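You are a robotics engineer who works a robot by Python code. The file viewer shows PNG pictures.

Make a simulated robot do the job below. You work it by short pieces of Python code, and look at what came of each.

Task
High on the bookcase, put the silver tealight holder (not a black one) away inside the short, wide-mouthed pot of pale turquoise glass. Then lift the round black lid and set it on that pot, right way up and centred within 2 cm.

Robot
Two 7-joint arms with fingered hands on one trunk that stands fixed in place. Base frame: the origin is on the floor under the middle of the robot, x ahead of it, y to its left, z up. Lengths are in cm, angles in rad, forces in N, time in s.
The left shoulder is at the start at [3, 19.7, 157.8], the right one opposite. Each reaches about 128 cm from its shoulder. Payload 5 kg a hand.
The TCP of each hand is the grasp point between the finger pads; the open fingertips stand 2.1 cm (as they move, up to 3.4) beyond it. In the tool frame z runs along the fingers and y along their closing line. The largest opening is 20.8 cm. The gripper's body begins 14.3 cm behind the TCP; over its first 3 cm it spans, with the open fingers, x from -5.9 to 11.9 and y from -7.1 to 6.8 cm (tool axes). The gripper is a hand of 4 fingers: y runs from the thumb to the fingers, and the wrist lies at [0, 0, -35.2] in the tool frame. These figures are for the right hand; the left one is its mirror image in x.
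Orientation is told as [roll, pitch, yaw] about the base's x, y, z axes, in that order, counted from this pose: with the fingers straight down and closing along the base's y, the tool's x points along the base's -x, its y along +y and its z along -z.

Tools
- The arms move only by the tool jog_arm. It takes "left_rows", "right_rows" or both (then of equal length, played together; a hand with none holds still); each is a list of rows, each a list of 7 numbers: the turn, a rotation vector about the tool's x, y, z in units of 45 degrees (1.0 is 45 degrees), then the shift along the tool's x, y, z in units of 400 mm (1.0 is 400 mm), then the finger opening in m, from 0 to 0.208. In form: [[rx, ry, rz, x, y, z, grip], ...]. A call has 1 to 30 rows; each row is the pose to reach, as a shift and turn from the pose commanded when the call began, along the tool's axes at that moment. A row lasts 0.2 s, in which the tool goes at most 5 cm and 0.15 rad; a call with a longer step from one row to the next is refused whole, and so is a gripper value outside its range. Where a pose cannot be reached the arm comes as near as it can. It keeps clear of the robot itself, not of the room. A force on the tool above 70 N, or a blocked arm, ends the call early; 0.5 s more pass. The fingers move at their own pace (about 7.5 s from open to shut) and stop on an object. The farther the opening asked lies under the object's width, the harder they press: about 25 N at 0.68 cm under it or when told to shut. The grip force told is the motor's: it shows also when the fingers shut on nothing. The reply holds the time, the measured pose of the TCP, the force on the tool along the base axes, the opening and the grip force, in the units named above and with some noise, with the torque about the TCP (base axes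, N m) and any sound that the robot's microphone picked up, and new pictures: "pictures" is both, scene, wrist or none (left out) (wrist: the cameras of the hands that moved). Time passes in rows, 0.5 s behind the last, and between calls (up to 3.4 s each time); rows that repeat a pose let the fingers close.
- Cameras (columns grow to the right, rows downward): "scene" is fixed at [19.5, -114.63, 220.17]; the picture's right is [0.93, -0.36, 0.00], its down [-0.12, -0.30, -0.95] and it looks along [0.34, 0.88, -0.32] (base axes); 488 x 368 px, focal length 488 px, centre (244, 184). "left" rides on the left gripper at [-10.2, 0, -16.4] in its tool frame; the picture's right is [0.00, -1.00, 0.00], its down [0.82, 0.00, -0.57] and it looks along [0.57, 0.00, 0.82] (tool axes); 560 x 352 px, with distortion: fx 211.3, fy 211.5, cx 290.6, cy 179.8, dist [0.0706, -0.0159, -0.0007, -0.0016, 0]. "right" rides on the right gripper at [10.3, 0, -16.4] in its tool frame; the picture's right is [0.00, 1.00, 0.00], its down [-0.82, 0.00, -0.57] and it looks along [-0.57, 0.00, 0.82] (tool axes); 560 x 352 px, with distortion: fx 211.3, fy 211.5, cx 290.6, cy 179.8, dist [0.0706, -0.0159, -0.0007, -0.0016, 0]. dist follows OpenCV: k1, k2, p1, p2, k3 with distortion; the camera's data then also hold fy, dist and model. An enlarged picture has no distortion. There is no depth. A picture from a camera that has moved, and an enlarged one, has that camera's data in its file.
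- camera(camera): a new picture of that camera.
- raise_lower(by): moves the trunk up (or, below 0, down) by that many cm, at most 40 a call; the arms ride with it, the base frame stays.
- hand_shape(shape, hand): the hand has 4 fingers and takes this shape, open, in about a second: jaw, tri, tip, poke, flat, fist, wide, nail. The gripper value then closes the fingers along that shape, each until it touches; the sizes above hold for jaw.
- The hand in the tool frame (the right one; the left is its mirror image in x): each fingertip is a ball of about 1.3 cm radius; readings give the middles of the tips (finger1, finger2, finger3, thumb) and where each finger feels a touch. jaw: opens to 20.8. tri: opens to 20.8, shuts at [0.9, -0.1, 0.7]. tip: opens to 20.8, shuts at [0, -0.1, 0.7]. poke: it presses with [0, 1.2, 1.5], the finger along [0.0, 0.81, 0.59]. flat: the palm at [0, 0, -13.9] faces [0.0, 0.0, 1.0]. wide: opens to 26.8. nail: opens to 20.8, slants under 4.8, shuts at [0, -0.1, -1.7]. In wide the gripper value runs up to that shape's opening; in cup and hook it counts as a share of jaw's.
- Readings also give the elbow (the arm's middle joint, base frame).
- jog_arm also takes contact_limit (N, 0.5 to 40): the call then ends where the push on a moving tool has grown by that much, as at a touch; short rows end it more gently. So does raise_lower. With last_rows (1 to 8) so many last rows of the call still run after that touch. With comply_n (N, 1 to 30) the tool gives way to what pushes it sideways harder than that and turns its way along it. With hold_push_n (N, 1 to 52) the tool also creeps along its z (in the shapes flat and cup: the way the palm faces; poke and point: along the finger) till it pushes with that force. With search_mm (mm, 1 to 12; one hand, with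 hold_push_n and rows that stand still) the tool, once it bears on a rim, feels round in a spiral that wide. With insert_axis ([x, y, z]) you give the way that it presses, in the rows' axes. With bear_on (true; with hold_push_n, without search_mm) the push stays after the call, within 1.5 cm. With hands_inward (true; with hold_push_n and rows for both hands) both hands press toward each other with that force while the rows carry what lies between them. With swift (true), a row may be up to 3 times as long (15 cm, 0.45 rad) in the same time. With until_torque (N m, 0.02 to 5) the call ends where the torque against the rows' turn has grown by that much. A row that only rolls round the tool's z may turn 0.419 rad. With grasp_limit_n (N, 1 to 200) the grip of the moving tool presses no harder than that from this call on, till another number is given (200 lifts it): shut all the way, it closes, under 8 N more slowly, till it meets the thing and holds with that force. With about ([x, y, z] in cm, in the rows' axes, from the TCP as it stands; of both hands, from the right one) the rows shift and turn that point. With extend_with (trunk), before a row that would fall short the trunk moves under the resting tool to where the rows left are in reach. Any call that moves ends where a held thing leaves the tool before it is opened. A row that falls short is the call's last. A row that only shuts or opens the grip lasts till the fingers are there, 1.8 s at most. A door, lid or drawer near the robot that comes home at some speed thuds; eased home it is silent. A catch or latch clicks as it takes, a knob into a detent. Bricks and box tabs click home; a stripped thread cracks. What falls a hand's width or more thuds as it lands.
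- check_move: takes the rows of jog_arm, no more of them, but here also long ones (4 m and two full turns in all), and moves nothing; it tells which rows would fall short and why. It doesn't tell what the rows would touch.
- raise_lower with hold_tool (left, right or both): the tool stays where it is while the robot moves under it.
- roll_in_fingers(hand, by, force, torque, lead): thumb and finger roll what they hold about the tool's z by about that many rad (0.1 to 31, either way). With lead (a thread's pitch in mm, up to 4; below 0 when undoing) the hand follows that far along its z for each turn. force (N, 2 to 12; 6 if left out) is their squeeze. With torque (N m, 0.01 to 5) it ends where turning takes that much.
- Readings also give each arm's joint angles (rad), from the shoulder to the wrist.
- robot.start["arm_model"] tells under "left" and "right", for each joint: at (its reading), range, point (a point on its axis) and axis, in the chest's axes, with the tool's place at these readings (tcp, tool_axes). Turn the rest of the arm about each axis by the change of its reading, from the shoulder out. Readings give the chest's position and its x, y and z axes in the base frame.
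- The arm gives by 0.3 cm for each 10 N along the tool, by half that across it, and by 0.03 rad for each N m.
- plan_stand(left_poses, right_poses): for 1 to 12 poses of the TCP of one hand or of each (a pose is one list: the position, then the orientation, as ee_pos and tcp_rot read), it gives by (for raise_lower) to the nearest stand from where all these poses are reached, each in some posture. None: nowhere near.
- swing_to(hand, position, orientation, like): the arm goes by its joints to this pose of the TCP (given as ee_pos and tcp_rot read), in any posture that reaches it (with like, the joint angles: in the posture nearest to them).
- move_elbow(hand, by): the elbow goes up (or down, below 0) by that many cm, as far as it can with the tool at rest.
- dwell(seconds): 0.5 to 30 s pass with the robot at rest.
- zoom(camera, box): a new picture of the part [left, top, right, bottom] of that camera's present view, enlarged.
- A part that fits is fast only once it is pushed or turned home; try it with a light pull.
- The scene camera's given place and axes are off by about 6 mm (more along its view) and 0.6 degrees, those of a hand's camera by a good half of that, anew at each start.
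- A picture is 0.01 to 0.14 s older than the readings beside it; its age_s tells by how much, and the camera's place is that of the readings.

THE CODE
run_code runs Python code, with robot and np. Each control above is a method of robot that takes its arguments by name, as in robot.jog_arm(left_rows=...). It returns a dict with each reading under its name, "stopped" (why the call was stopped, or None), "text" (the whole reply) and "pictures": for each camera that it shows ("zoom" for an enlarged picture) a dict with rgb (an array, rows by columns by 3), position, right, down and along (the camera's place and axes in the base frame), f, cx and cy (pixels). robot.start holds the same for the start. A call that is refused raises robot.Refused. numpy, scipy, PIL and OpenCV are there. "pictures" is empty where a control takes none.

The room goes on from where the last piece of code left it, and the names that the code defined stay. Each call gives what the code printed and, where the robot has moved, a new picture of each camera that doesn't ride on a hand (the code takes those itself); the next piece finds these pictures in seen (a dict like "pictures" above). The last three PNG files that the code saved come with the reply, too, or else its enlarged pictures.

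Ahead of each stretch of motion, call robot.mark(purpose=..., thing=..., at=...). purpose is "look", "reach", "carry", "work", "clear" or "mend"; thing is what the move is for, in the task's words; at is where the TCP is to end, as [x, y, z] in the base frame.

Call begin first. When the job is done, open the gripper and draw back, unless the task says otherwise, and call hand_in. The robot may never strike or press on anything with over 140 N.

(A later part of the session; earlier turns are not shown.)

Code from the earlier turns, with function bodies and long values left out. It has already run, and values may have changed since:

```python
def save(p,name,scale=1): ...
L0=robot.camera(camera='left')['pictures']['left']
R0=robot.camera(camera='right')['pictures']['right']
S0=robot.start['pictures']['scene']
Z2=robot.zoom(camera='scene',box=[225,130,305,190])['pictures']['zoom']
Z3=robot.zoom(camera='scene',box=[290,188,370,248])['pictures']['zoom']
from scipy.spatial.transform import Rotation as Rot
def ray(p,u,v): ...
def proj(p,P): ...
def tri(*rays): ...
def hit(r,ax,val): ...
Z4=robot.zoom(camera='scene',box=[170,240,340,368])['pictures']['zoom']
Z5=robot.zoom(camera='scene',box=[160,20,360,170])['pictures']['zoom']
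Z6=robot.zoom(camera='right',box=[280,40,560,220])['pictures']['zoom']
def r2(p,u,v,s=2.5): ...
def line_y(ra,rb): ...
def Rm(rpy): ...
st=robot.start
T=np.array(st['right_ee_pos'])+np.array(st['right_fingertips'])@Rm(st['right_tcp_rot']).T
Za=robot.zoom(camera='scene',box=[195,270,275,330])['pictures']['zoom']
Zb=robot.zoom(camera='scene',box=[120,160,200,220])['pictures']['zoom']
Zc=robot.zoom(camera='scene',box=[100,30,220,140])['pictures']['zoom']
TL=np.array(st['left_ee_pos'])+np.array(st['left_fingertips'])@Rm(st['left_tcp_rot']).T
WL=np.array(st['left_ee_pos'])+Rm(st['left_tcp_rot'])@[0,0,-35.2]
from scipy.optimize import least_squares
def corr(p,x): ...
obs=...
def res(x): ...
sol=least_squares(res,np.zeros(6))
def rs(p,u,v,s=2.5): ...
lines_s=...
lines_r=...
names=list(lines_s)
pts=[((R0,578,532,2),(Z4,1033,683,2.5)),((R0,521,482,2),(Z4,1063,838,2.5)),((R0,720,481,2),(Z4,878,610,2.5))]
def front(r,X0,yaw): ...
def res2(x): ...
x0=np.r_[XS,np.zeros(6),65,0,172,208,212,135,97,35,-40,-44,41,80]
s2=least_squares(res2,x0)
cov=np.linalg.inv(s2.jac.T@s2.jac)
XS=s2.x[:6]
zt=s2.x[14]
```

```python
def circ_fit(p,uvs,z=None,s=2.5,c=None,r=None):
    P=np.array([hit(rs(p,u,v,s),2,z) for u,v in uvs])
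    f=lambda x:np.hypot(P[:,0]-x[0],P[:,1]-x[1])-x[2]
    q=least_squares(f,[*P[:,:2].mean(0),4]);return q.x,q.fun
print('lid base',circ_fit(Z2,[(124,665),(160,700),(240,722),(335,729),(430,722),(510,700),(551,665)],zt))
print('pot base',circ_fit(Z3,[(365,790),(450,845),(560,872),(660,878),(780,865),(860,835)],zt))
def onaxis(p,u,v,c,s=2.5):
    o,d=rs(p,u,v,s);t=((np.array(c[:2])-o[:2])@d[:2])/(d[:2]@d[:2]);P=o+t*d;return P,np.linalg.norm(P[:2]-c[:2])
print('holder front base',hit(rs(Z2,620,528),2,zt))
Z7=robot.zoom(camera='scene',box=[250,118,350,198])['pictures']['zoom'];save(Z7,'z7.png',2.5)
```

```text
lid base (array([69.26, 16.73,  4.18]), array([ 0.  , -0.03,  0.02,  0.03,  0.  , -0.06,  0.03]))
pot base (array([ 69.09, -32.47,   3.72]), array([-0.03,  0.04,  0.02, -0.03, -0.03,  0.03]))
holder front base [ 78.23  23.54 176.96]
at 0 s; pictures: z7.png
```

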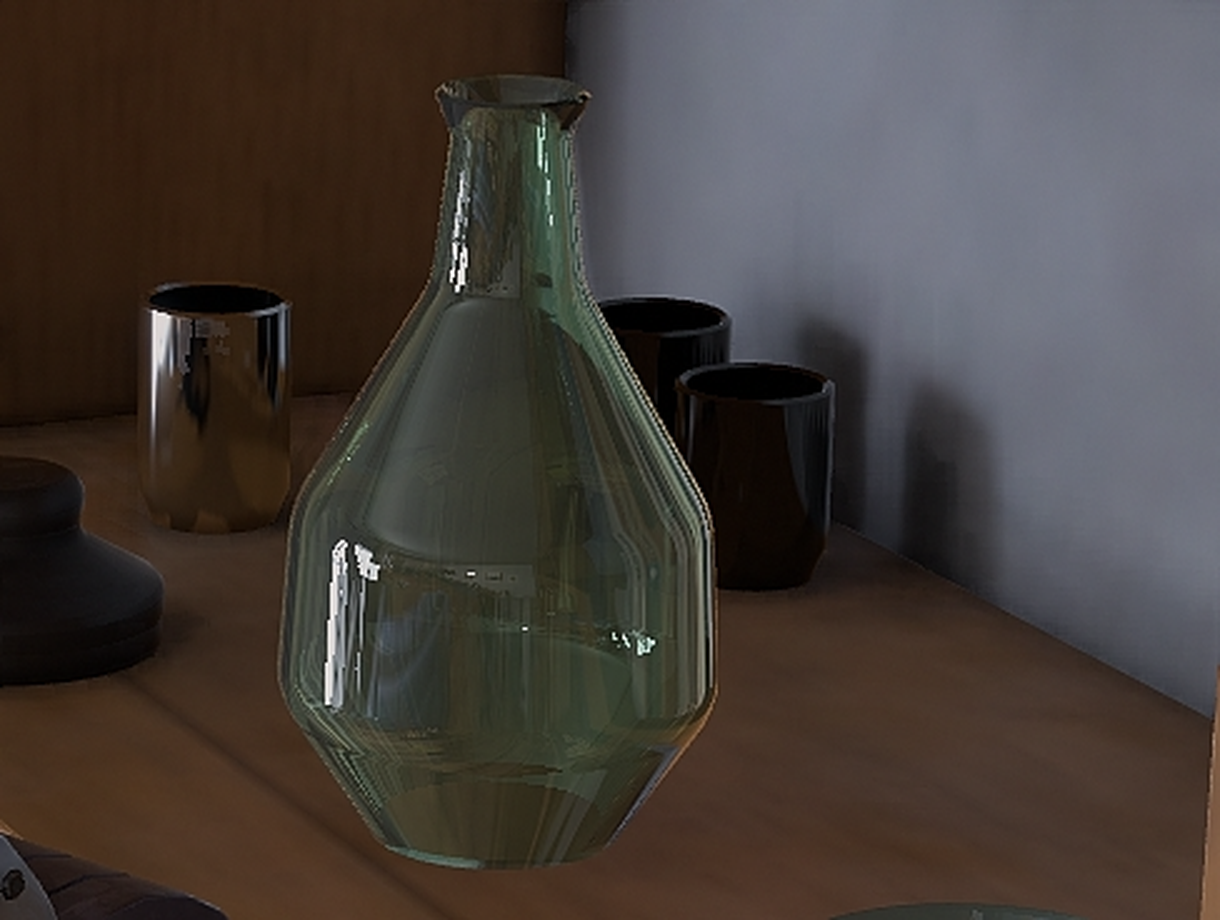

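```python
lid=np.array([69.26,16.73]);pot=np.array([69.09,-32.47])
for n,uv in dict(l=(122,610),r=(553,610),neckl=(235,515),neckr=(440,515),knobl=(229,478),knobr=(447,478),topc=(338,446),topl=(265,446)).items(): print('lid',n,onaxis(Z2,*uv,lid))
rim=[(360,222),(400,175),(480,145),(600,132),(720,140),(830,168),(900,200),(925,275),(850,315),(700,337),(600,333),(480,308),(400,272)]
for z in (184,184.5,185,185.5): print(z,circ_fit(Z3,rim,z))
for n,uv in dict(l=(337,715),l2=(360,222)).items(): print('pot',n,onaxis(Z3,*uv,pot))
o,d=rs(Z2,620,528);h=hit((o,d),2,zt)[:2]+d[:2]/np.linalg.norm(d[:2])*1.7;print('holder',h)
for n,uv in dict(l=(517,350),r=(722,350),top=(620,215),tl=(518,220),tr=(722,220),il=(530,215)).items(): print('holder',n,onaxis(Z2,*uv,h))
v=circ_fit(Z7,[(388,848),(430,863),(500,869),(560,864),(608,848)],zt);print('vase',v)
for n,uv in dict(l=(279,690),r=(717,690),l2=(291,520),r2=(714,520),top=(514,92),nl=(432,280),nr=(584,280)).items(): print('vase',n,onaxis(Z7,*uv,v[0]))
print('black',hit(rs(Z7,752,589),2,zt),hit(rs(Z7,755,382),2,183.3),hit(rs(Z7,655,315),2,183.3))
print('back',hit(rs(Z7,1000,610),2,zt))
```

```text
lid l (array([ 65.28,  18.13, 178.12]), np.float64(4.216515463879468))
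lid r (array([ 73.17,  15.08, 178.1 ]), np.float64(4.2466029421201235))
lid neckl (array([ 67.4 ,  17.42, 180.02]), np.float64(1.9864548089380114))
lid neckr (array([ 71.14,  15.98, 180.02]), np.float64(2.023432881527089))
lid knobl (array([ 67.29,  17.45, 180.78]), np.float64(2.099226587129701))
lid knobr (array([ 71.26,  15.92, 180.77]), np.float64(2.157919955029619))
lid topc (array([ 69.29,  16.72, 181.41]), np.float64(0.03048404858038477))
lid topl (array([ 67.95,  17.22, 181.42]), np.float64(1.3932377550108146))
184 (array([ 70.21, -30.67,   3.93]), array([-0.02, -0.11, -0.02,  0.08,  0.09, -0.02, -0.01, -0.06, -0.08,
        0.04,  0.09,  0.04, -0.01]))
184.5 (array([ 69.5 , -31.81,   3.88]), array([-0.02, -0.11, -0.02,  0.08,  0.09, -0.02, -0.01, -0.05, -0.07,
        0.04,  0.09,  0.04, -0.01]))
185 (array([ 68.8 , -32.96,   3.83]), array([-0.02, -0.11, -0.02,  0.08,  0.09, -0.02, -0.01, -0.05, -0.07,
        0.04,  0.09,  0.04, -0.01]))
185.5 (array([ 68.09, -34.11,   3.77]), array([-0.02, -0.11, -0.02,  0.08,  0.09, -0.02, -0.01, -0.05, -0.07,
        0.04,  0.08,  0.04, -0.01]))
pot l (array([ 65.75, -30.59, 177.42]), np.float64(3.8321915325077165))
pot l2 (array([ 65.76, -30.6 , 184.72]), np.float64(3.817353510388075))
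holder [78.9 25.1]
holder l (array([ 76.87,  25.94, 180.34]), np.float64(2.200939294358751))
holder r (array([ 80.82,  24.24, 180.38]), np.float64(2.0955041799056033))
holder top (array([ 78.84,  25.12, 183.26]), np.float64(0.07145516484892336))
holder tl (array([ 76.87,  25.94, 183.15]), np.float64(2.197292651212677))
holder tr (array([ 80.78,  24.26, 183.18]), np.float64(2.053980678437858))
holder il (array([ 77.11,  25.84, 183.25]), np.float64(1.947682123642112))
vase (array([74.56, -1.6 ,  2.97]), array([-0.03,  0.05, -0.01, -0.02,  0.02]))
vase l (array([ 69.95,   0.46, 180.27]), np.float64(5.047850963902647))
vase r (array([ 79.05,  -4.05, 180.55]), np.float64(5.116582590227334))
vase l2 (array([ 70.15,   0.38, 184.4 ]), np.float64(4.828760130688485))
vase r2 (array([ 78.85,  -3.94, 184.64]), np.float64(4.890474329612919))
vase top (array([ 74.6 ,  -1.61, 194.5 ]), np.float64(0.04046490933248034))
vase nl (array([ 73.02,  -0.86, 190.12]), np.float64(1.7026859656224296))
vase nr (array([ 76.11,  -2.39, 190.19]), np.float64(1.7437045141809475))
black [ 89.55  13.43 176.96] [ 88.25  11.4  183.3 ] [ 89.17  18.8  183.3 ]
back [ 94.72   9.33 176.96]
at 0 s; pictures: none, as the robot has not moved
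```

```python
R00=np.diag([-1.,1,-1])
def ori(th,psi,phi=180): return Rot.from_euler('z',psi,degrees=True).as_matrix()@Rot.from_euler('y',-th,degrees=True).as_matrix()@R00@Rot.from_euler('z',phi,degrees=True).as_matrix()
def rpy(R): return Rot.from_matrix(R@R00).as_euler('xyz')
last=dict(robot.start)
def pose(h,r=None):
    r=r or last
    return np.array(r[h+'_ee_pos'],float),Rm(r[h+'_tcp_rot'])
cmd={h:pose(h) for h in('left','right')}
def mkrows(h,poses):
    p0,Rr=cmd[h]
    return [[*(Rot.from_matrix(Rr.T@R).as_rotvec()/(np.pi/4)),*(Rr.T@(np.array(p)-p0)/40),g/100] for p,R,g in poses]
def fl(rows): return [[float(a) for a in r] for r in rows]
def steps(h,poses):
    ps=[cmd[h]]+[(np.array(p),R) for p,R,g in poses]
    return max(np.linalg.norm(b[0]-a[0]) for a,b in zip(ps,ps[1:])),max(Rot.from_matrix(a[1].T@b[1]).magnitude() for a,b in zip(ps,ps[1:]))
def trap(t,a=0.15):
    t=np.clip(t,0,1);v=1/(1-a)
    return v*t*t/(2*a) if t<a else (1-v*(1-t)**2/(2*a) if t>1-a else v*(t-a/2))
def sm(t): t=np.clip(t,0,1);return t*t*(3-2*t)
pA=cmd['left'][0];pB=np.array([60,23.5,187.])
path1=[]
for i in range(1,31):
    t=i/30
    phi=179.5*trap(t/0.93,0.12);th=60*trap(t,0.2);psi=5*sm(t)
    p=pA+(pB-pA)*np.array([sm((t-0.35)/0.65),sm(t),sm(t)])
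    path1.append((p,ori(th,psi,phi),max(8.0,20.8-13*t/0.85)))
print(steps('left',path1))
print(max((p+R@[x,17.7,z])[0] for p,R,g in path1 for x in(-5,5) for z in (0,-8)))
pr=cmd['right'][0]
path1r=[(pr+np.array([-10,-6,-17])*sm(i/30),cmd['right'][1],20.8) for i in range(1,31)]
c=robot.check_move(left_rows=fl(mkrows('left',path1)),right_rows=fl(mkrows('right',path1r)));print(c['text'])
rest=[([78.9,25.1,183],ori(60,5),8),([65,24,191],ori(60,-15),8),([64,0,193],ori(60,-35),8),([69.1,-32.5,193],ori(60,-35),8),([69.1,-32.5,186.5],ori(60,-35),8),([60,-10,190],ori(60,-35),8),([69.3,16.7,181],ori(60,-35),8)]
pp=path1[1::2]+rest
c=robot.check_move(left_rows=fl(mkrows('left',pp)));print(c['text'])
c=robot.check_move(left_rows=fl(mkrows('left',pp)),right_rows=fl(mkrows('right',path1r[1::2]+[path1r[-1]]*len(rest))));print(c['text'])
```

```text
(np.float64(1.5593922567767147), 0.1331133229288128)
64.1061229400122
every row is in reach
left fingertips at the last pose, as now bent (base frame): [[59.7, 11.7, 183.7], [61.6, 11.8, 186.9], [63.4, 12.0, 190.1], [59.2, 35.4, 186.8]]
right fingertips at the last pose, as now bent (base frame): [[41.9, -14.1, 127.7], [45.6, -14.1, 127.7], [49.3, -14.1, 127.7], [45.6, -37.6, 128.0]]
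left hand would fall short: row 17, 20, 21, 22 (row 17: joint 6 at its end (1 is at the shoulder); short by 10.1 cm and 3.752 rad; another posture of the arm reaches the last pose; with extend_with the robot looks for a place from which the rows are in reach)
left fingertips at the last pose, as now bent (base frame): [[61.5, 7.7, 177.6], [63.0, 6.7, 180.8], [64.5, 5.6, 184.0], [76.4, 26.2, 180.9]]
left hand would fall short: row 17 (row 17: joint 6 at its end (1 is at the shoulder); short by 10.1 cm and 3.752 rad; another posture of the arm reaches the last pose; with extend_with the robot looks for a place from which the rows are in reach)
left fingertips at the last pose, as now bent (base frame): [[61.5, 7.7, 177.6], [63.0, 6.7, 180.8], [64.5, 5.6, 184.0], [76.4, 26.2, 180.9]]
right fingertips at the last pose, as now bent (base frame): [[41.9, -14.1, 127.7], [45.6, -14.1, 127.7], [49.3, -14.1, 127.7], [45.6, -37.6, 128.0]]
at 0 s; pictures: scene
```

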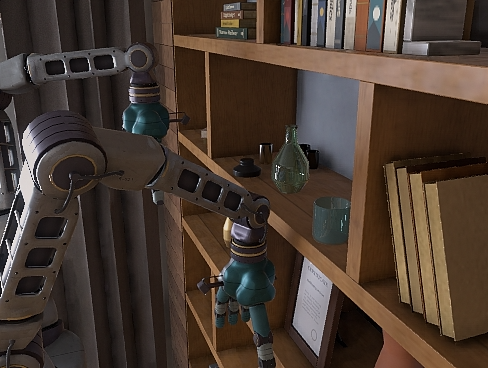

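```python
def mkrows(h,poses):
    p0,Rr=cmd[h];out=[];prev=np.zeros(3)
    for p,R,g in poses:
        v=Rot.from_matrix(Rr.T@R).as_rotvec();n=np.linalg.norm(v)
        if n>1e-6:
            v2=v*(1-2*np.pi/n)
            if np.linalg.norm(v2-prev)<np.linalg.norm(v-prev): v=v2
        prev=v
        out.append([*(v/(np.pi/4)),*(Rr.T@(np.array(p)-p0)/40),g/100])
    return fl(out)
c=robot.check_move(left_rows=mkrows('left',pp),right_rows=mkrows('right',path1r[1::2]+[path1r[-1]]*len(rest)));print(c['text'])
c=robot.check_move(left_rows=mkrows('left',pp));print(c['text'])
AM=robot.start['arm_model']
def fk(h,q,r=None):
    r=r or last;m=AM[h];R=np.eye(3);t=np.zeros(3);pts=[]
    for i in range(7):
        a=np.array(m['axis'][i]);p=np.array(m['point'][i]);pts.append(R@p+t)
        Ri=Rot.from_rotvec(a/np.linalg.norm(a)*(q[i]-m['at'][i])).as_matrix()
        t=t+R@(p-Ri@p);R=R@Ri
    C=np.array(r['chest axes']).T;cp=np.array(r['chest position'])
    return C@(R@np.array(m['tcp'])+t)+cp,C@R@np.array(m['tool_axes']).T,[C@p+cp for p in pts]
def ik(h,q0,p,R):
    def f(q):
        P,Rr,_=fk(h,q);return np.r_[P-p,50*Rot.from_matrix(Rr@R.T).as_rotvec(),0.3*(q-q0)]
    return least_squares(f,q0).x
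q=np.array(last['left_joint angles'])
for i,(p,R,g) in enumerate(path1+rest):
    q=ik('left',q,np.array(p),R)
    if i%3==2 or i>=30: print(i,q,fk('left',q)[2][3],fk('left',q)[2][5])
```

```text
every row is in reach
left fingertips at the last pose, as now bent (base frame): [[61.5, 7.7, 177.6], [63.0, 6.7, 180.8], [64.5, 5.6, 184.0], [76.4, 26.2, 180.9]]
right fingertips at the last pose, as now bent (base frame): [[41.9, -14.1, 127.7], [45.6, -14.1, 127.7], [49.3, -14.1, 127.7], [45.6, -37.6, 128.0]]
left hand would fall short: row 20, 21, 22 (row 20: the arm would meet the other arm; short by 3.9 cm and 0.0 rad; another posture of the arm reaches the last pose; with extend_with the robot looks for a place from which the rows are in reach)
left fingertips at the last pose, as now bent (base frame): [[61.5, 7.7, 177.6], [63.0, 6.7, 180.8], [64.5, 5.6, 184.0], [76.4, 26.2, 180.9]]
2 [-0.18 -0.16  0.24  1.76 -0.29  1.65  1.8 ] [ -0.82  35.86 202.79] [ 39.59  19.87 211.72]
5 [-0.23 -0.23  0.21  1.81 -0.32  1.59  1.44] [ -3.73  36.72 202.13] [ 36.15  20.11 212.26]
8 [-0.31 -0.31  0.18  1.86 -0.38  1.51  1.1 ] [ -7.29  38.18 200.84] [ 31.63  20.4  212.57]
11 [-0.4  -0.38  0.15  1.91 -0.45  1.44  0.78] [-10.03  40.05 199.24] [ 27.6   20.67 212.55]
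14 [-0.48 -0.42  0.11  1.95 -0.54  1.36  0.46] [-10.83  41.71 198.12] [ 25.76  20.87 212.1 ]
17 [-0.56 -0.42  0.06  1.97 -0.66  1.26  0.14] [-10.42  42.91 197.59] [ 25.7   20.98 211.14]
20 [-0.61 -0.41  0.    2.   -0.79  1.14 -0.17] [ -9.52  43.67 197.43] [ 26.64  21.   209.57]
23 [-0.65 -0.41 -0.05  2.04 -0.93  1.01 -0.46] [ -8.71  44.12 197.4 ] [ 27.8   20.94 207.31]
26 [-0.66 -0.39 -0.09  2.08 -1.07  0.91 -0.63] [ -8.05  44.09 197.62] [ 28.98  20.87 205.29]
29 [-0.65 -0.38 -0.09  2.08 -1.11  0.87 -0.61] [ -7.76  43.79 197.87] [ 29.62  20.85 204.6 ]
30 [-0.51 -0.02 -0.25  1.84 -1.1   0.55 -0.68] [  6.22  35.65 202.91] [ 48.52  22.45 200.6 ]
31 [-0.9  -0.38 -0.47  1.87 -0.69  0.73 -1.35] [ -4.35  47.1  196.5 ] [ 35.54  31.89 208.6 ]
32 [-1.11 -0.18 -0.5   1.8  -0.37  0.66 -1.57] [  2.72  41.03 200.77] [ 39.02  17.49 210.6 ]
33 [-1.22  0.4  -0.46  1.42 -0.33  0.58 -1.27] [ 12.43  15.46 204.6 ] [ 44.12 -15.   210.6 ]
34 [-1.25  0.4  -0.52  1.57 -0.38  0.44 -1.21] [ 11.86  15.45 204.7 ] [ 44.12 -15.   204.1 ]
35 [-1.22 -0.13 -0.44  1.9  -0.62  0.59 -1.2 ] [  3.99  38.68 201.84] [ 35.03   7.5  207.6 ]
36 [-1.51 -0.49 -1.06  1.92 -0.62  0.62 -1.69] [  5.44  54.22 191.09] [ 44.32  34.19 198.6 ]
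at 0 s; pictures: scene
```

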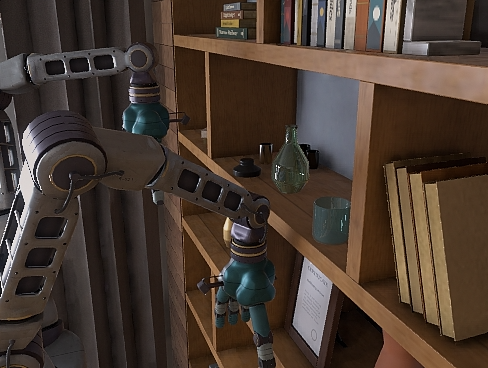

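```python
print('curtain foot',[hit(ray(L0,u/2,v/2),2,0) for u,v in((320,40),(332,100),(350,145),(366,200))])
robot.mark(purpose='reach',thing='silver tealight holder',at=[78.9,25.1,182.9])
last=robot.hand_shape(shape='tip',hand='left');print(last['text'])
```

```text
curtain foot [array([ 53.08, 111.65,   0.  ]), array([ 35.53, 113.86,   0.  ]), array([ 20.65, 112.2 ,   0.  ]), array([ -0.22, 112.36,   0.  ])]
t: 0.9
left_ee_pos: [40.78, 19.72, 176.24]
left_tcp_rot: [0.002, 0.002, -0.001]
left_force: [0.3, 0.0, -0.3]
left_moment: [0.0, 0.0, 0.0]
left_grip_width: 20.77
left_gripper_force: 0.0
left_shape: tip
left_fingertips: [[-3.76, 16.24, -1.96], [-0.03, 11.62, 0.81], [3.78, 16.22, -1.89], [-0.1, -12.1, 0.56]]
left_joint angles: [-0.161, -0.15, 0.258, 1.751, -0.284, 1.677, 1.974]
left_elbow: [-0.01, 35.74, 203.22]
right_ee_pos: [55.65, -19.55, 145.48]
right_tcp_rot: [0.001, 0.001, 0.0]
right_force: [0.0, 0.2, -0.2]
right_moment: [0.02, 0.01, 0.01]
right_grip_width: 20.78
right_gripper_force: 0.0
right_shape: jaw
right_fingertips: [[3.7, 11.64, 1.02], [0.01, 11.62, 0.9], [-3.7, 11.66, 0.89], [-0.01, -11.88, 0.6]]
right_joint angles: [-0.042, 0.239, 0.126, 1.995, -0.445, 1.016, -1.148]
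right_elbow: [18.21, -34.25, 200.86]
trunk travel left (down, up): [-43.0, 6.0]
chest position: [0.44, 0.1, 157.52]
chest axes: [[1.0, 0.0, -0.0025], [0.0, 1.0, -0.0001], [0.0025, 0.0001, 1.0]]
at 1 s; pictures: scene
```

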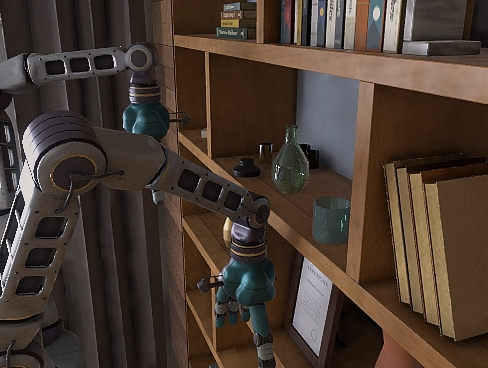

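```python
def go(left=None,right=None,show=True,**kw):
    global last
    a={}
    if left is not None: a['left_rows']=mkrows('left',left)
    if right is not None: a['right_rows']=mkrows('right',right)
    last=robot.jog_arm(**a,**kw)
    for h,P in(('left',left),('right',right)):
        if P is not None: cmd[h]=pose(h) if last['stopped'] else (np.array(P[-1][0],float),P[-1][1])
    if show: print('\n'.join(l for l in last['text'].split('\n') if not l.startswith(('right_','chest axes','trunk'))),'\nstopped:',last['stopped'])
    return last
pB=np.array([60,23.5,186.])
path1=[]
for i in range(1,31):
    t=i/30
    phi=180*trap(t/0.88,0.12);th=60*trap((t-0.05)/0.95,0.2);psi=5*sm(t)
    p=pA+(pB-pA)*np.array([sm((t-0.35)/0.65),sm(t),sm(t)])
    path1.append((p,ori(th,psi,phi),max(8.0,20.8-13*t/0.85)))
print(steps('left',path1),max((p+R@[x,16.24,-1.95])[0]+1.3 for p,R,g in path1 for x in(-3.8,3.8)))
r=go(path1,path1r,pictures='both')
L1=r['pictures']['left'];r1=r;save(L1,'l1.png',2.5)
print(r['right_ee_pos'],r['right_elbow'])
```

```text
(np.float64(1.5461624636171245), 0.1407432021548448) 62.92585585305378
t: 8.2
left_ee_pos: [59.79, 23.34, 186.21]
left_tcp_rot: [0.001, 1.049, -3.053]
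left_force: [-0.1, -0.4, 0.3]
left_moment: [0.0, 0.0, 0.01]
left_grip_width: 8.12
left_gripper_force: 0.0
left_shape: tip
left_fingertips: [[-3.69, 16.38, -2.02], [-0.04, 5.29, 0.83], [3.63, 16.36, -1.98], [0.02, -5.62, 0.64]]
left_joint angles: [-0.62, -0.396, -0.066, 2.108, -1.112, 0.852, -0.611]
left_elbow: [-8.71, 43.69, 197.72]
left joints allow a turn about the tool's z of: [2.443, -5.061]
right joints allow a turn about the tool's z of: [5.76, -2.094]
chest position: [0.32, 0.0, 157.57] 
stopped: None
[45.49, -25.69, 128.62] [20.47, -36.4, 199.41]
at 8 s; pictures: scene, l1.png
```

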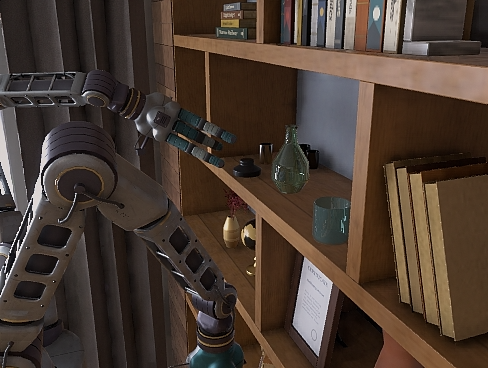

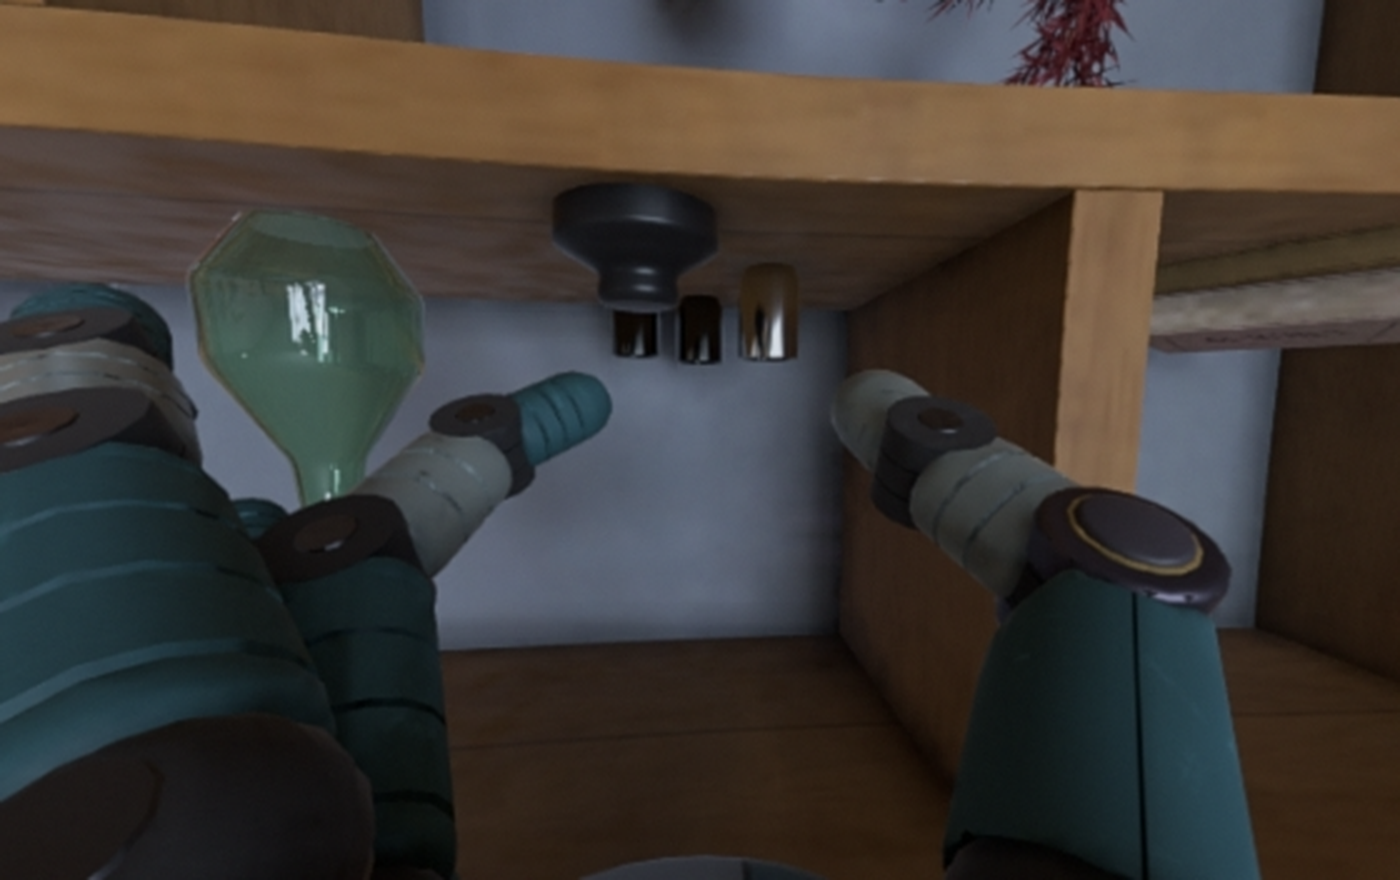

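```python
L1z=robot.zoom(camera='left',box=[200,60,380,180])['pictures']['zoom'];save(L1z,'l1z.png',2.5)
print({k:v for k,v in L1z.items() if k!='rgb'})
S1z=robot.zoom(camera='scene',box=[190,115,280,183])['pictures']['zoom'];save(S1z,'s1z.png',2.5)
c=robot.camera(camera='left');print(c['text'])
def tips(r=None):
    r=r or last;p,R=pose('left',r);return p+np.array(r['left_fingertips'])@R.T
T1=tips();print(T1)
print(proj(L1z,T1[[1,3]])*2.5);print(proj(corr(S1z,XS),T1)*2.5)
print(proj(L1z,[[78.9,25.1,183.26],[78.9,25.1,177],[69.26,16.73,181.4],[69.26,16.73,177]])*2.5)
print(proj(L1,[[64,35.65,176.96]])*2.5)
p,R=pose('left')
for uv in((1228,585),(1140,530),(996,435),(940,418),(1255,870),(432,420),(260,545)):
    o,d=ray(L1,uv[0]/2.5,uv[1]/2.5);o=R.T@(o-p);d=R.T@d;print(uv,hit((o,d),0,-1.6))
```

```text
{'position': array([ 40.5 ,  21.66, 185.51]), 'right': array([-0.09,  1.  , -0.01]), 'down': array([-0.09, -0.  ,  1.  ]), 'along': array([0.99, 0.09, 0.09]), 'f': 629.8, 'cx': 281.2, 'cy': 349.2, 'age_s': 0.052}
taken
[[ 57.65   6.71 184.03]
 [ 60.95  18.13 185.76]
 [ 61.32   7.05 190.35]
 [ 59.86  28.99 185.91]]
[[ 281.99  750.49]
 [1143.27  766.47]]
[[409.8  652.35]
 [389.25 423.01]
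 [574.15 322.61]
 [198.02 314.29]]
[[703.07 639.56]
 [704.48 375.34]
 [279.21 496.04]
 [274.52 238.21]]
[[996.93 206.47]]
(1228, 585) [ -1.6  -10.27  -8.8 ]
(1140, 530) [-1.6  -9.56 -7.22]
(996, 435) [-1.6  -7.98 -3.27]
(940, 418) [-1.6  -6.68 -2.31]
(1255, 870) [ -1.6   -6.96 -13.57]
(432, 420) [-1.6   8.83 -2.6 ]
(260, 545) [-1.6  10.09 -7.78]
at 8 s; pictures: l1z.png, s1z.png
```

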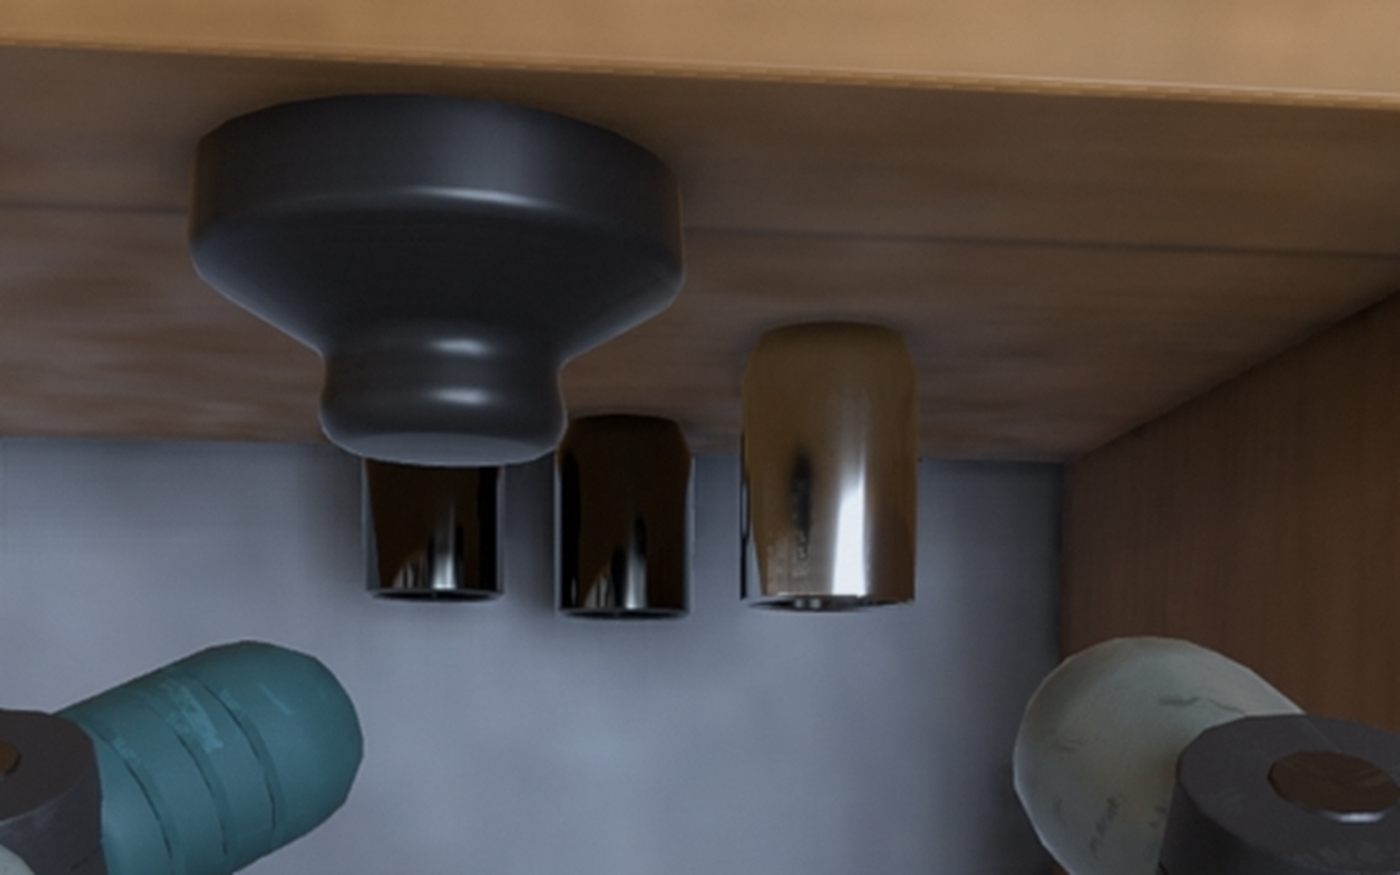

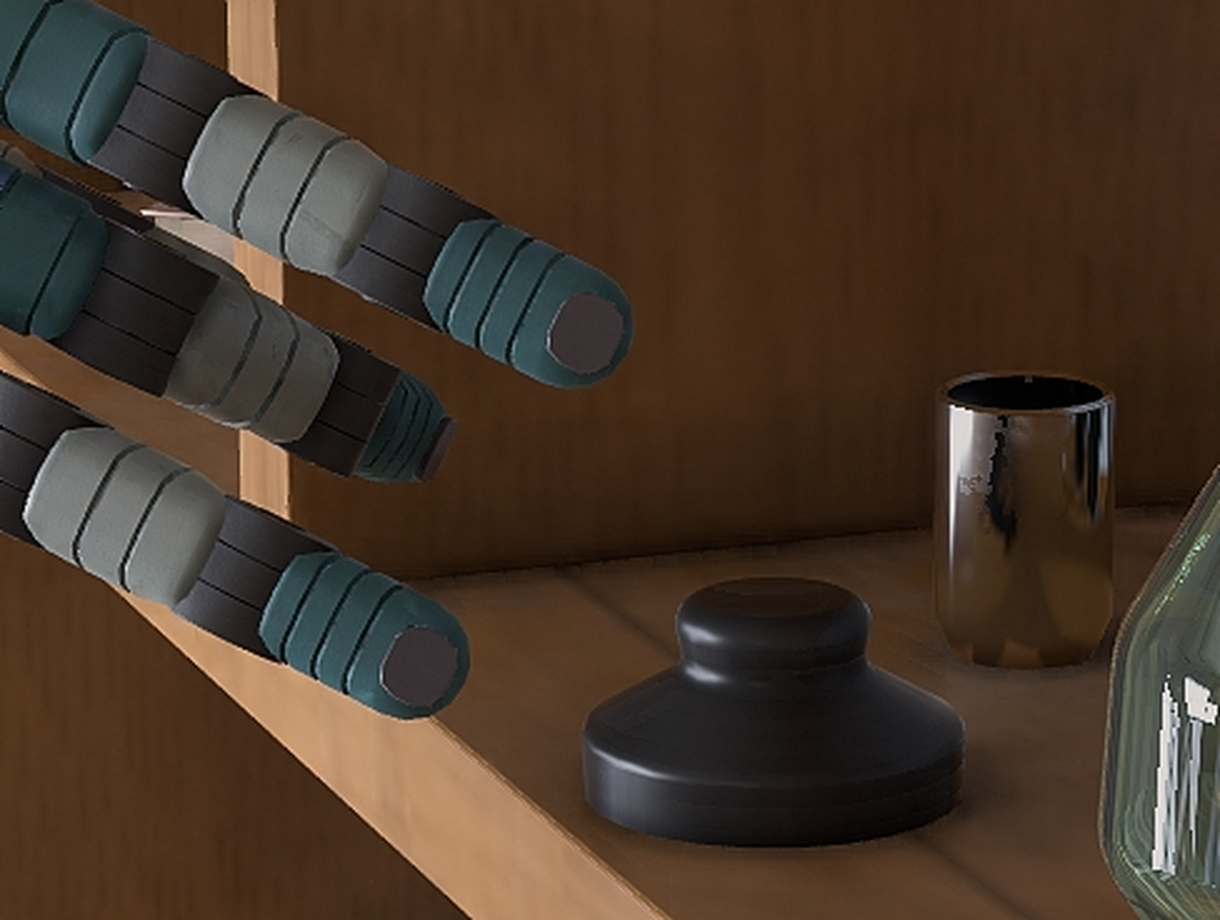

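```python
def corrL(p,x):
    C=np.stack([p['right'],p['down'],p['along']],1);C2=C@Rot.from_rotvec(x[:3]).as_matrix();q=dict(p)
    q['right'],q['down'],q['along']=C2.T;q['position']=np.array(p['position'])+C@x[3:6];return q
obs+=[(S1z,T1[2],(568,322)),(S1z,T1[0],(404,652))]
obsL=[(L1z,T1[1],(260,744)),(L1z,T1[3],(1135,758))]
lines_l={'zt':[(L1z,0,45,2.5),(L1z,1398,108,2.5),(L1,0,127,2.5),(L1,1398,194,2.5),(L1,1073,190,2.5)],'yL':[(L1,1073,190,2.5),(L1,1055,465,2.5)]}
ptsL=[((L1z,828,603),(Z2,620,215)),((L1z,446,448),(Z2,338,446))]
def res3(x):
    r=list(res2(x[:24]))[:-1];xl=x[24:30]
    r+=list(xl[:3]/0.006)+list(xl[3:]/0.35)
    X0,yaw=x[12:14];val=dict(zip(names,x[14:24]));ey=np.array([-np.sin(yaw),np.cos(yaw),0])
    for k,os in lines_l.items():
        for p,u,v,s in os:
            o,d=ray(corrL(p,xl),u/s,v/s)
            if k[0]=='z': P=np.array([X0,0,val[k]]);e=ey
            else: P=np.array([X0,0,0])+ey*val[k];e=np.array([0,0,1.])
            n=np.cross(P-o,e);n/=np.linalg.norm(n);r.append(d@n/0.003)
    for p,P,uv in obsL: r+=list((proj(corrL(p,xl),P)[0]-np.array(uv)/2.5)/p['f']/0.005)
    for a,b in ptsL:
        ra=ray(corrL(a[0],xl),a[1]/2.5,a[2]/2.5);rb=ray(corr(b[0],x[:6]),b[1]/2.5,b[2]/2.5)
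        n=np.cross(ra[1],rb[1]);n/=np.linalg.norm(n);r.append((ra[0]-rb[0])@n/0.08)
    return np.array(r)
s3=least_squares(res3,np.r_[s2.x,np.zeros(6)]);x=s3.x
print(x[:12]*np.tile([57.3]*3+[1]*3,2),x[24:]*([57.3]*3+[1]*3),x[12],x[13]*57.3,dict(zip(names,x[14:24].round(2))));print(s3.fun)
XS=x[:6];XL=x[24:];zt=x[14]
def rl(p,u,v,s=2.5): return ray(corrL(p,XL),u/s,v/s)
for a,b in ptsL: print(tri(rl(*a),rs(*b)))
print('lid base',circ_fit(Z2,[(124,665),(160,700),(240,722),(335,729),(430,722),(510,700),(551,665)],zt))
print('pot base',circ_fit(Z3,[(365,790),(450,845),(560,872),(660,878),(780,865),(860,835)],zt))
print('vase',circ_fit(Z7,[(388,848),(430,863),(500,869),(560,864),(608,848)],zt))
print('back corner',hit(rl(L1z,1065,463),2,zt),'foot',tri(rl(L1,1073,190),rs(Z5,315,848)))
print('black',tri(rl(L1z,434,594),rs(Z7,755,382)),tri(rl(L1z,623,612),rs(Z7,655,315)))
```

```text
[ 0.33  0.09  0.52 -0.46  0.71  0.08 -0.02 -0.37  0.09 -0.09  0.2  -0.29] [-0.01  0.1  -0.1   0.14  0.08  0.28] 65.21432282598673 0.016588698513591522 {'zt': np.float64(175.84), 'zub': np.float64(211.09), 'zut': np.float64(215.17), 'zc': np.float64(135.9), 'zn': np.float64(97.36), 'yL': np.float64(39.99), 'yR': np.float64(-45.04), 'yR2': np.float64(-49.14), 'yd': np.float64(40.06), 'ye': np.float64(87.67)}
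[-0.51  0.22 -0.3  -0.39 -0.18 -0.53 -0.38  0.18  0.37 -0.33 -0.34  0.1
  0.15  0.51  0.59  0.09  0.55  0.05  0.58  0.15  0.91 -0.76  1.18  0.13
 -0.07 -1.09  0.27 -0.27  0.56 -0.82  0.43  1.44 -0.61 -0.44 -1.78 -1.01
  1.64  0.25 -0.62 -0.73  0.05  0.57  0.19  1.55 -1.13 -2.39  0.16 -0.53
  0.37  0.81 -0.56  0.57  0.8  -0.09  0.21 -0.1  -0.3   0.32  0.48 -0.22
 -0.33  0.06  0.23 -0.09  0.44 -0.   -0.01  1.39 -0.7   0.28 -0.46 -0.43
  0.01  0.47 -2.04  0.22 -0.02  0.3  -0.28  0.4   0.22  0.79 -0.11 -0.18
  0.02  0.08  0.79  0.53 -0.9   0.25 -0.31  0.05  0.17 -0.05 -0.59]
(array([ 80.35,  28.58, 182.35]), [0.0, 0.0])
(array([ 70.49,  19.78, 180.48]), [0.02, 0.02])
lid base (array([70.59, 20.11,  4.29]), array([ 0.  , -0.03,  0.02,  0.04,  0.  , -0.06,  0.04]))
pot base (array([ 70.42, -30.4 ,   3.82]), array([-0.03,  0.04,  0.02, -0.03, -0.03,  0.03]))
vase (array([76.03,  1.3 ,  3.04]), array([-0.03,  0.05, -0.01, -0.02,  0.02]))
back corner [ 97.17  40.01 175.84] foot (array([ 65.29,  40.  , 175.94]), [0.05, 0.05])
black (array([ 91.88,  17.9 , 181.34]), [0.04, 0.04]) (array([ 91.9 ,  23.9 , 181.83]), [0.06, 0.06])
at 8 s; pictures: none, as the robot has not moved
```

```python
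H=np.array([80.35,28.58,182.35])
p0=cmd['left'][0];p1=np.array([76.4,27.88,182.9])
P=[]
N=12
for i in range(1,N+1):
    t=i/N;s=trap(t,0.3)
    P.append((p0+(p1-p0)*np.array([s,s,s**2]),ori(60,5+5*s),8-0.8*s))
print(steps('left',P))
r=go(P,pictures='both');r2_=r
L2=r['pictures']['left'];save(L2,'l2.png',2.5)
L2z=robot.zoom(camera='left',box=[200,75,380,195])['pictures']['zoom'];save(L2z,'l2z.png',2.5)
S2z=robot.zoom(camera='scene',box=[220,120,310,188])['pictures']['zoom'];save(S2z,'s2z.png',2.5)
T2=tips();print(T2)
print(proj(corrL(L2z,XL),[H,T2[1],T2[3]])*2.5);print(proj(corr(S2z,XS),[*T2,H])*2.5)
```

```text
(np.float64(2.0819534580620287), 0.010388864595204375)
t: 11.0
left_ee_pos: [76.18, 27.88, 183.15]
left_tcp_rot: [0.009, 1.046, -2.963]
left_force: [-0.9, 0.6, 0.6]
left_moment: [0.01, -0.05, -0.01]
left_grip_width: 7.27
left_gripper_force: 0.0
left_shape: tip
left_fingertips: [[-3.72, 16.35, -1.93], [-0.04, 4.93, 0.75], [3.66, 15.88, -1.57], [-0.03, -5.21, 0.71]]
left_joint angles: [-0.497, -0.086, -0.208, 1.895, -1.183, 0.63, -0.564]
left_elbow: [3.5, 36.61, 202.72]
left joints allow a turn about the tool's z of: [2.443, -3.491]
chest position: [0.56, 0.0, 157.61] 
stopped: None
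[[ 75.48  11.16 180.97]
 [ 77.64  23.13 182.76]
 [ 79.34  12.33 187.18]
 [ 75.89  33.11 182.74]]
[[ 685.35  611.78]
 [ 288.31  637.28]
 [1103.01  644.57]]
[[727.82 584.94]
 [603.83 368.94]
 [873.78 277.07]
 [378.12 283.11]
 [618.81 323.95]]
at 11 s; pictures: scene, l2.png, l2z.png, s2z.png
```

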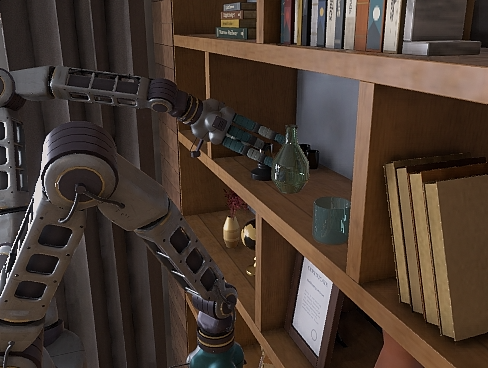

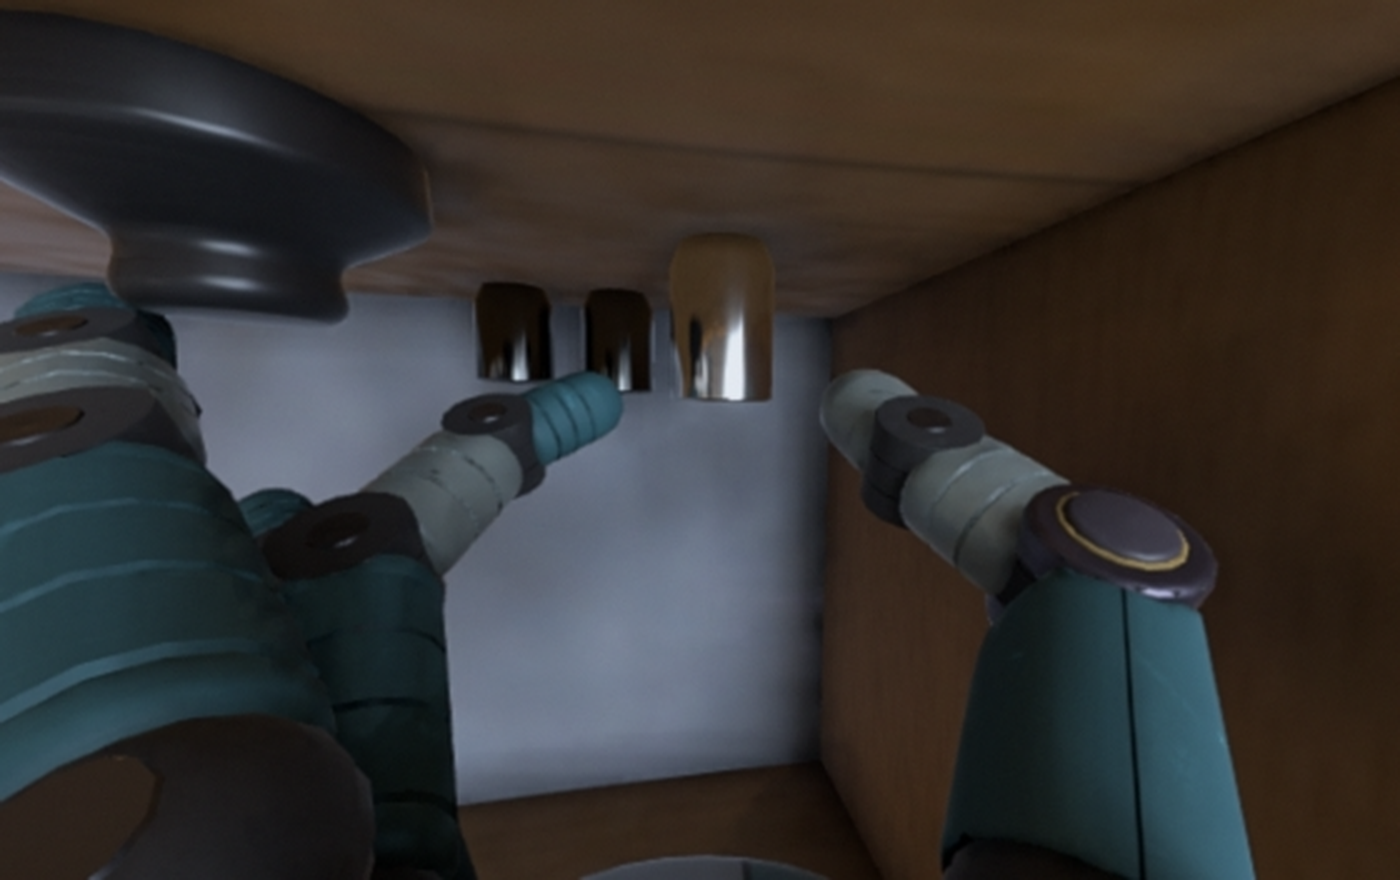

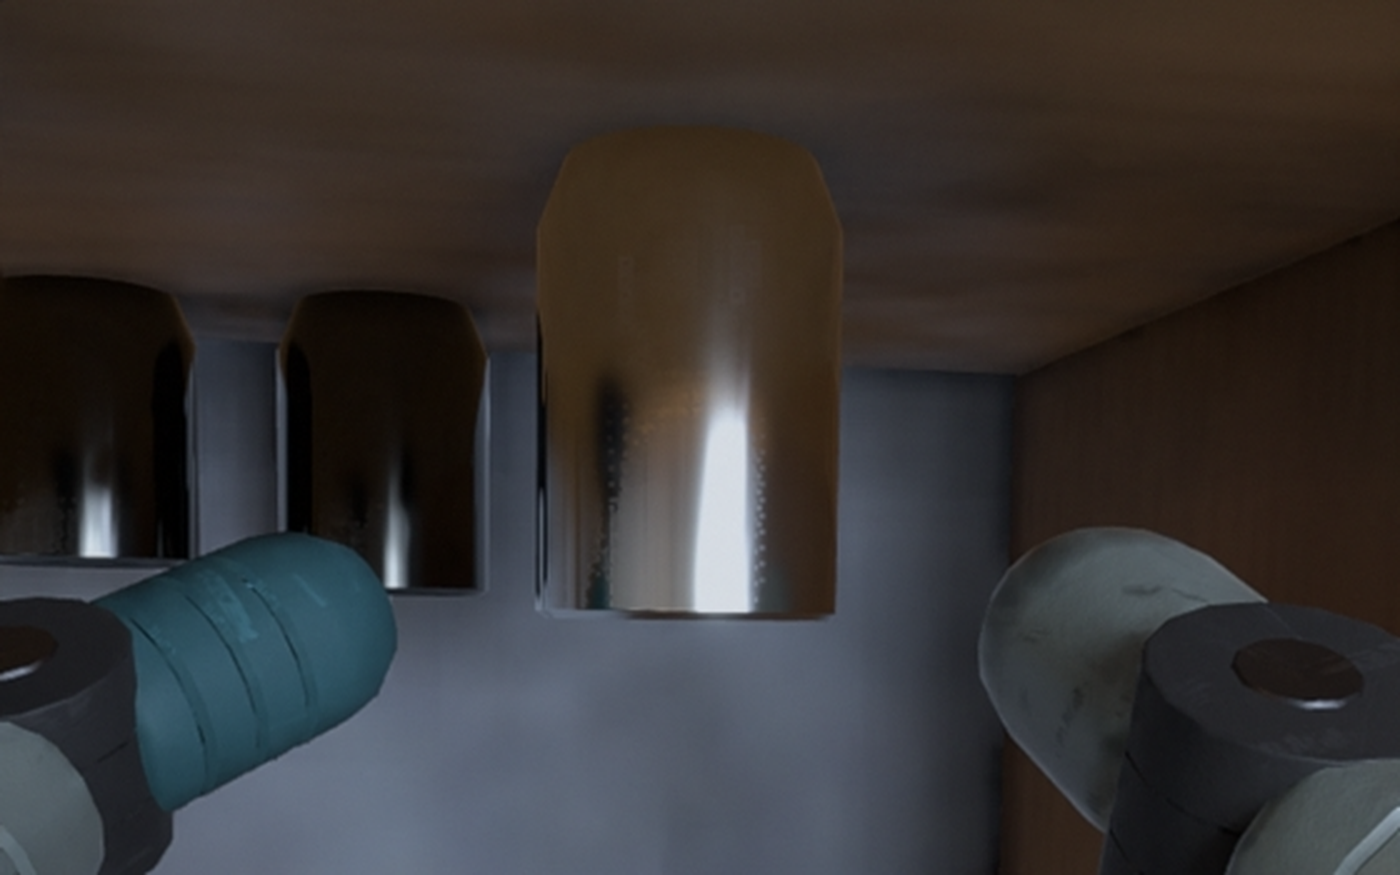

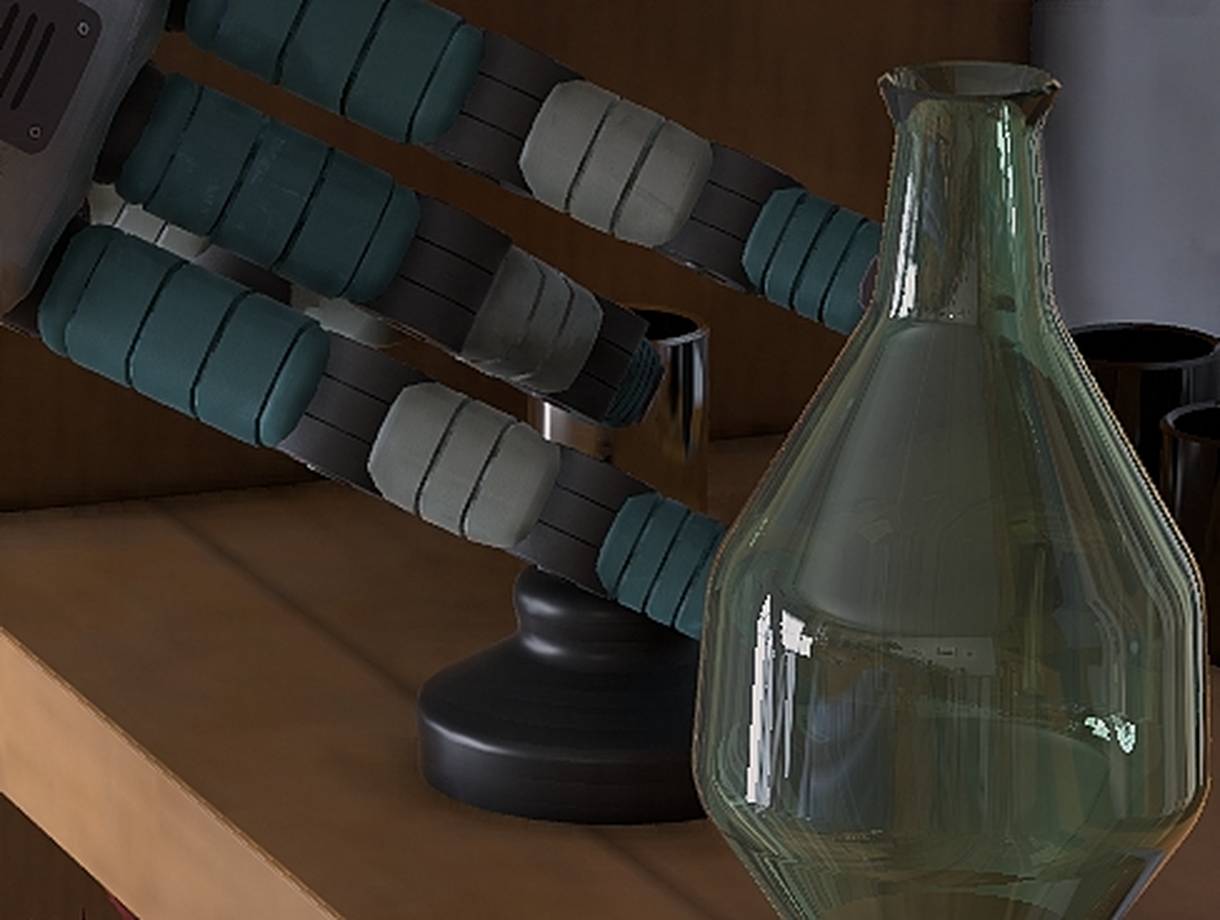

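```python
def line(p1,R1,g0,g1,N,a=0.3):
    p0,Ra=cmd['left'];v=Rot.from_matrix(R1@Ra.T).as_rotvec();out=[]
    for i in range(1,N+1):
        s=trap(i/N,a);out.append((p0+(np.array(p1)-p0)*s,Rot.from_rotvec(v*s).as_matrix()@Ra,g0+(g1-g0)*s))
    return out
G=np.array([79.9,28.47,181.8]);RG=ori(60,10)
r=go(line(G,RG,7.2,6.2,6))
T3=tips();mid=(T3[1]+T3[3])/2;print(T3,mid,mid-H)
if np.linalg.norm((mid-H)[:2])<0.35 and -1.05<(mid-H)[2]<-0.55:
    r=go([(G,RG,3.6)]*3,grasp_limit_n=10,pictures='both')
L3z=robot.zoom(camera='left',box=[200,75,380,195])['pictures']['zoom'];save(L3z,'l3z.png',2.5)
S3z=robot.zoom(camera='scene',box=[220,120,310,188])['pictures']['zoom'];save(S3z,'s3z.png',2.5)
```

```text
t: 12.7
left_ee_pos: [79.64, 28.39, 182.26]
left_tcp_rot: [0.037, 1.042, -2.935]
left_force: [-0.2, 0.6, 3.7]
left_moment: [-0.48, 0.11, -0.02]
left_grip_width: 6.23
left_gripper_force: 0.0
left_shape: tip
left_fingertips: [[-3.7, 16.59, -2.07], [-0.01, 4.42, 0.81], [3.71, 16.47, -1.99], [-0.01, -4.63, 0.46]]
left_touch: [[-4.54, 13.62, -3.94], -, -, -]
left_joint angles: [-0.469, -0.016, -0.232, 1.834, -1.15, 0.578, -0.583]
left_elbow: [6.64, 35.4, 203.06]
left joints allow a turn about the tool's z of: [2.443, -3.491]
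chest position: [0.53, -0.01, 157.61] 
stopped: None
[[ 78.93  11.38 180.42]
 [ 81.09  24.15 181.93]
 [ 82.64  12.28 186.77]
 [ 79.22  33.01 181.93]] [ 80.16  28.58 181.93] [-0.19  0.   -0.42]
at 13 s; pictures: scene, l3z.png, s3z.png
```

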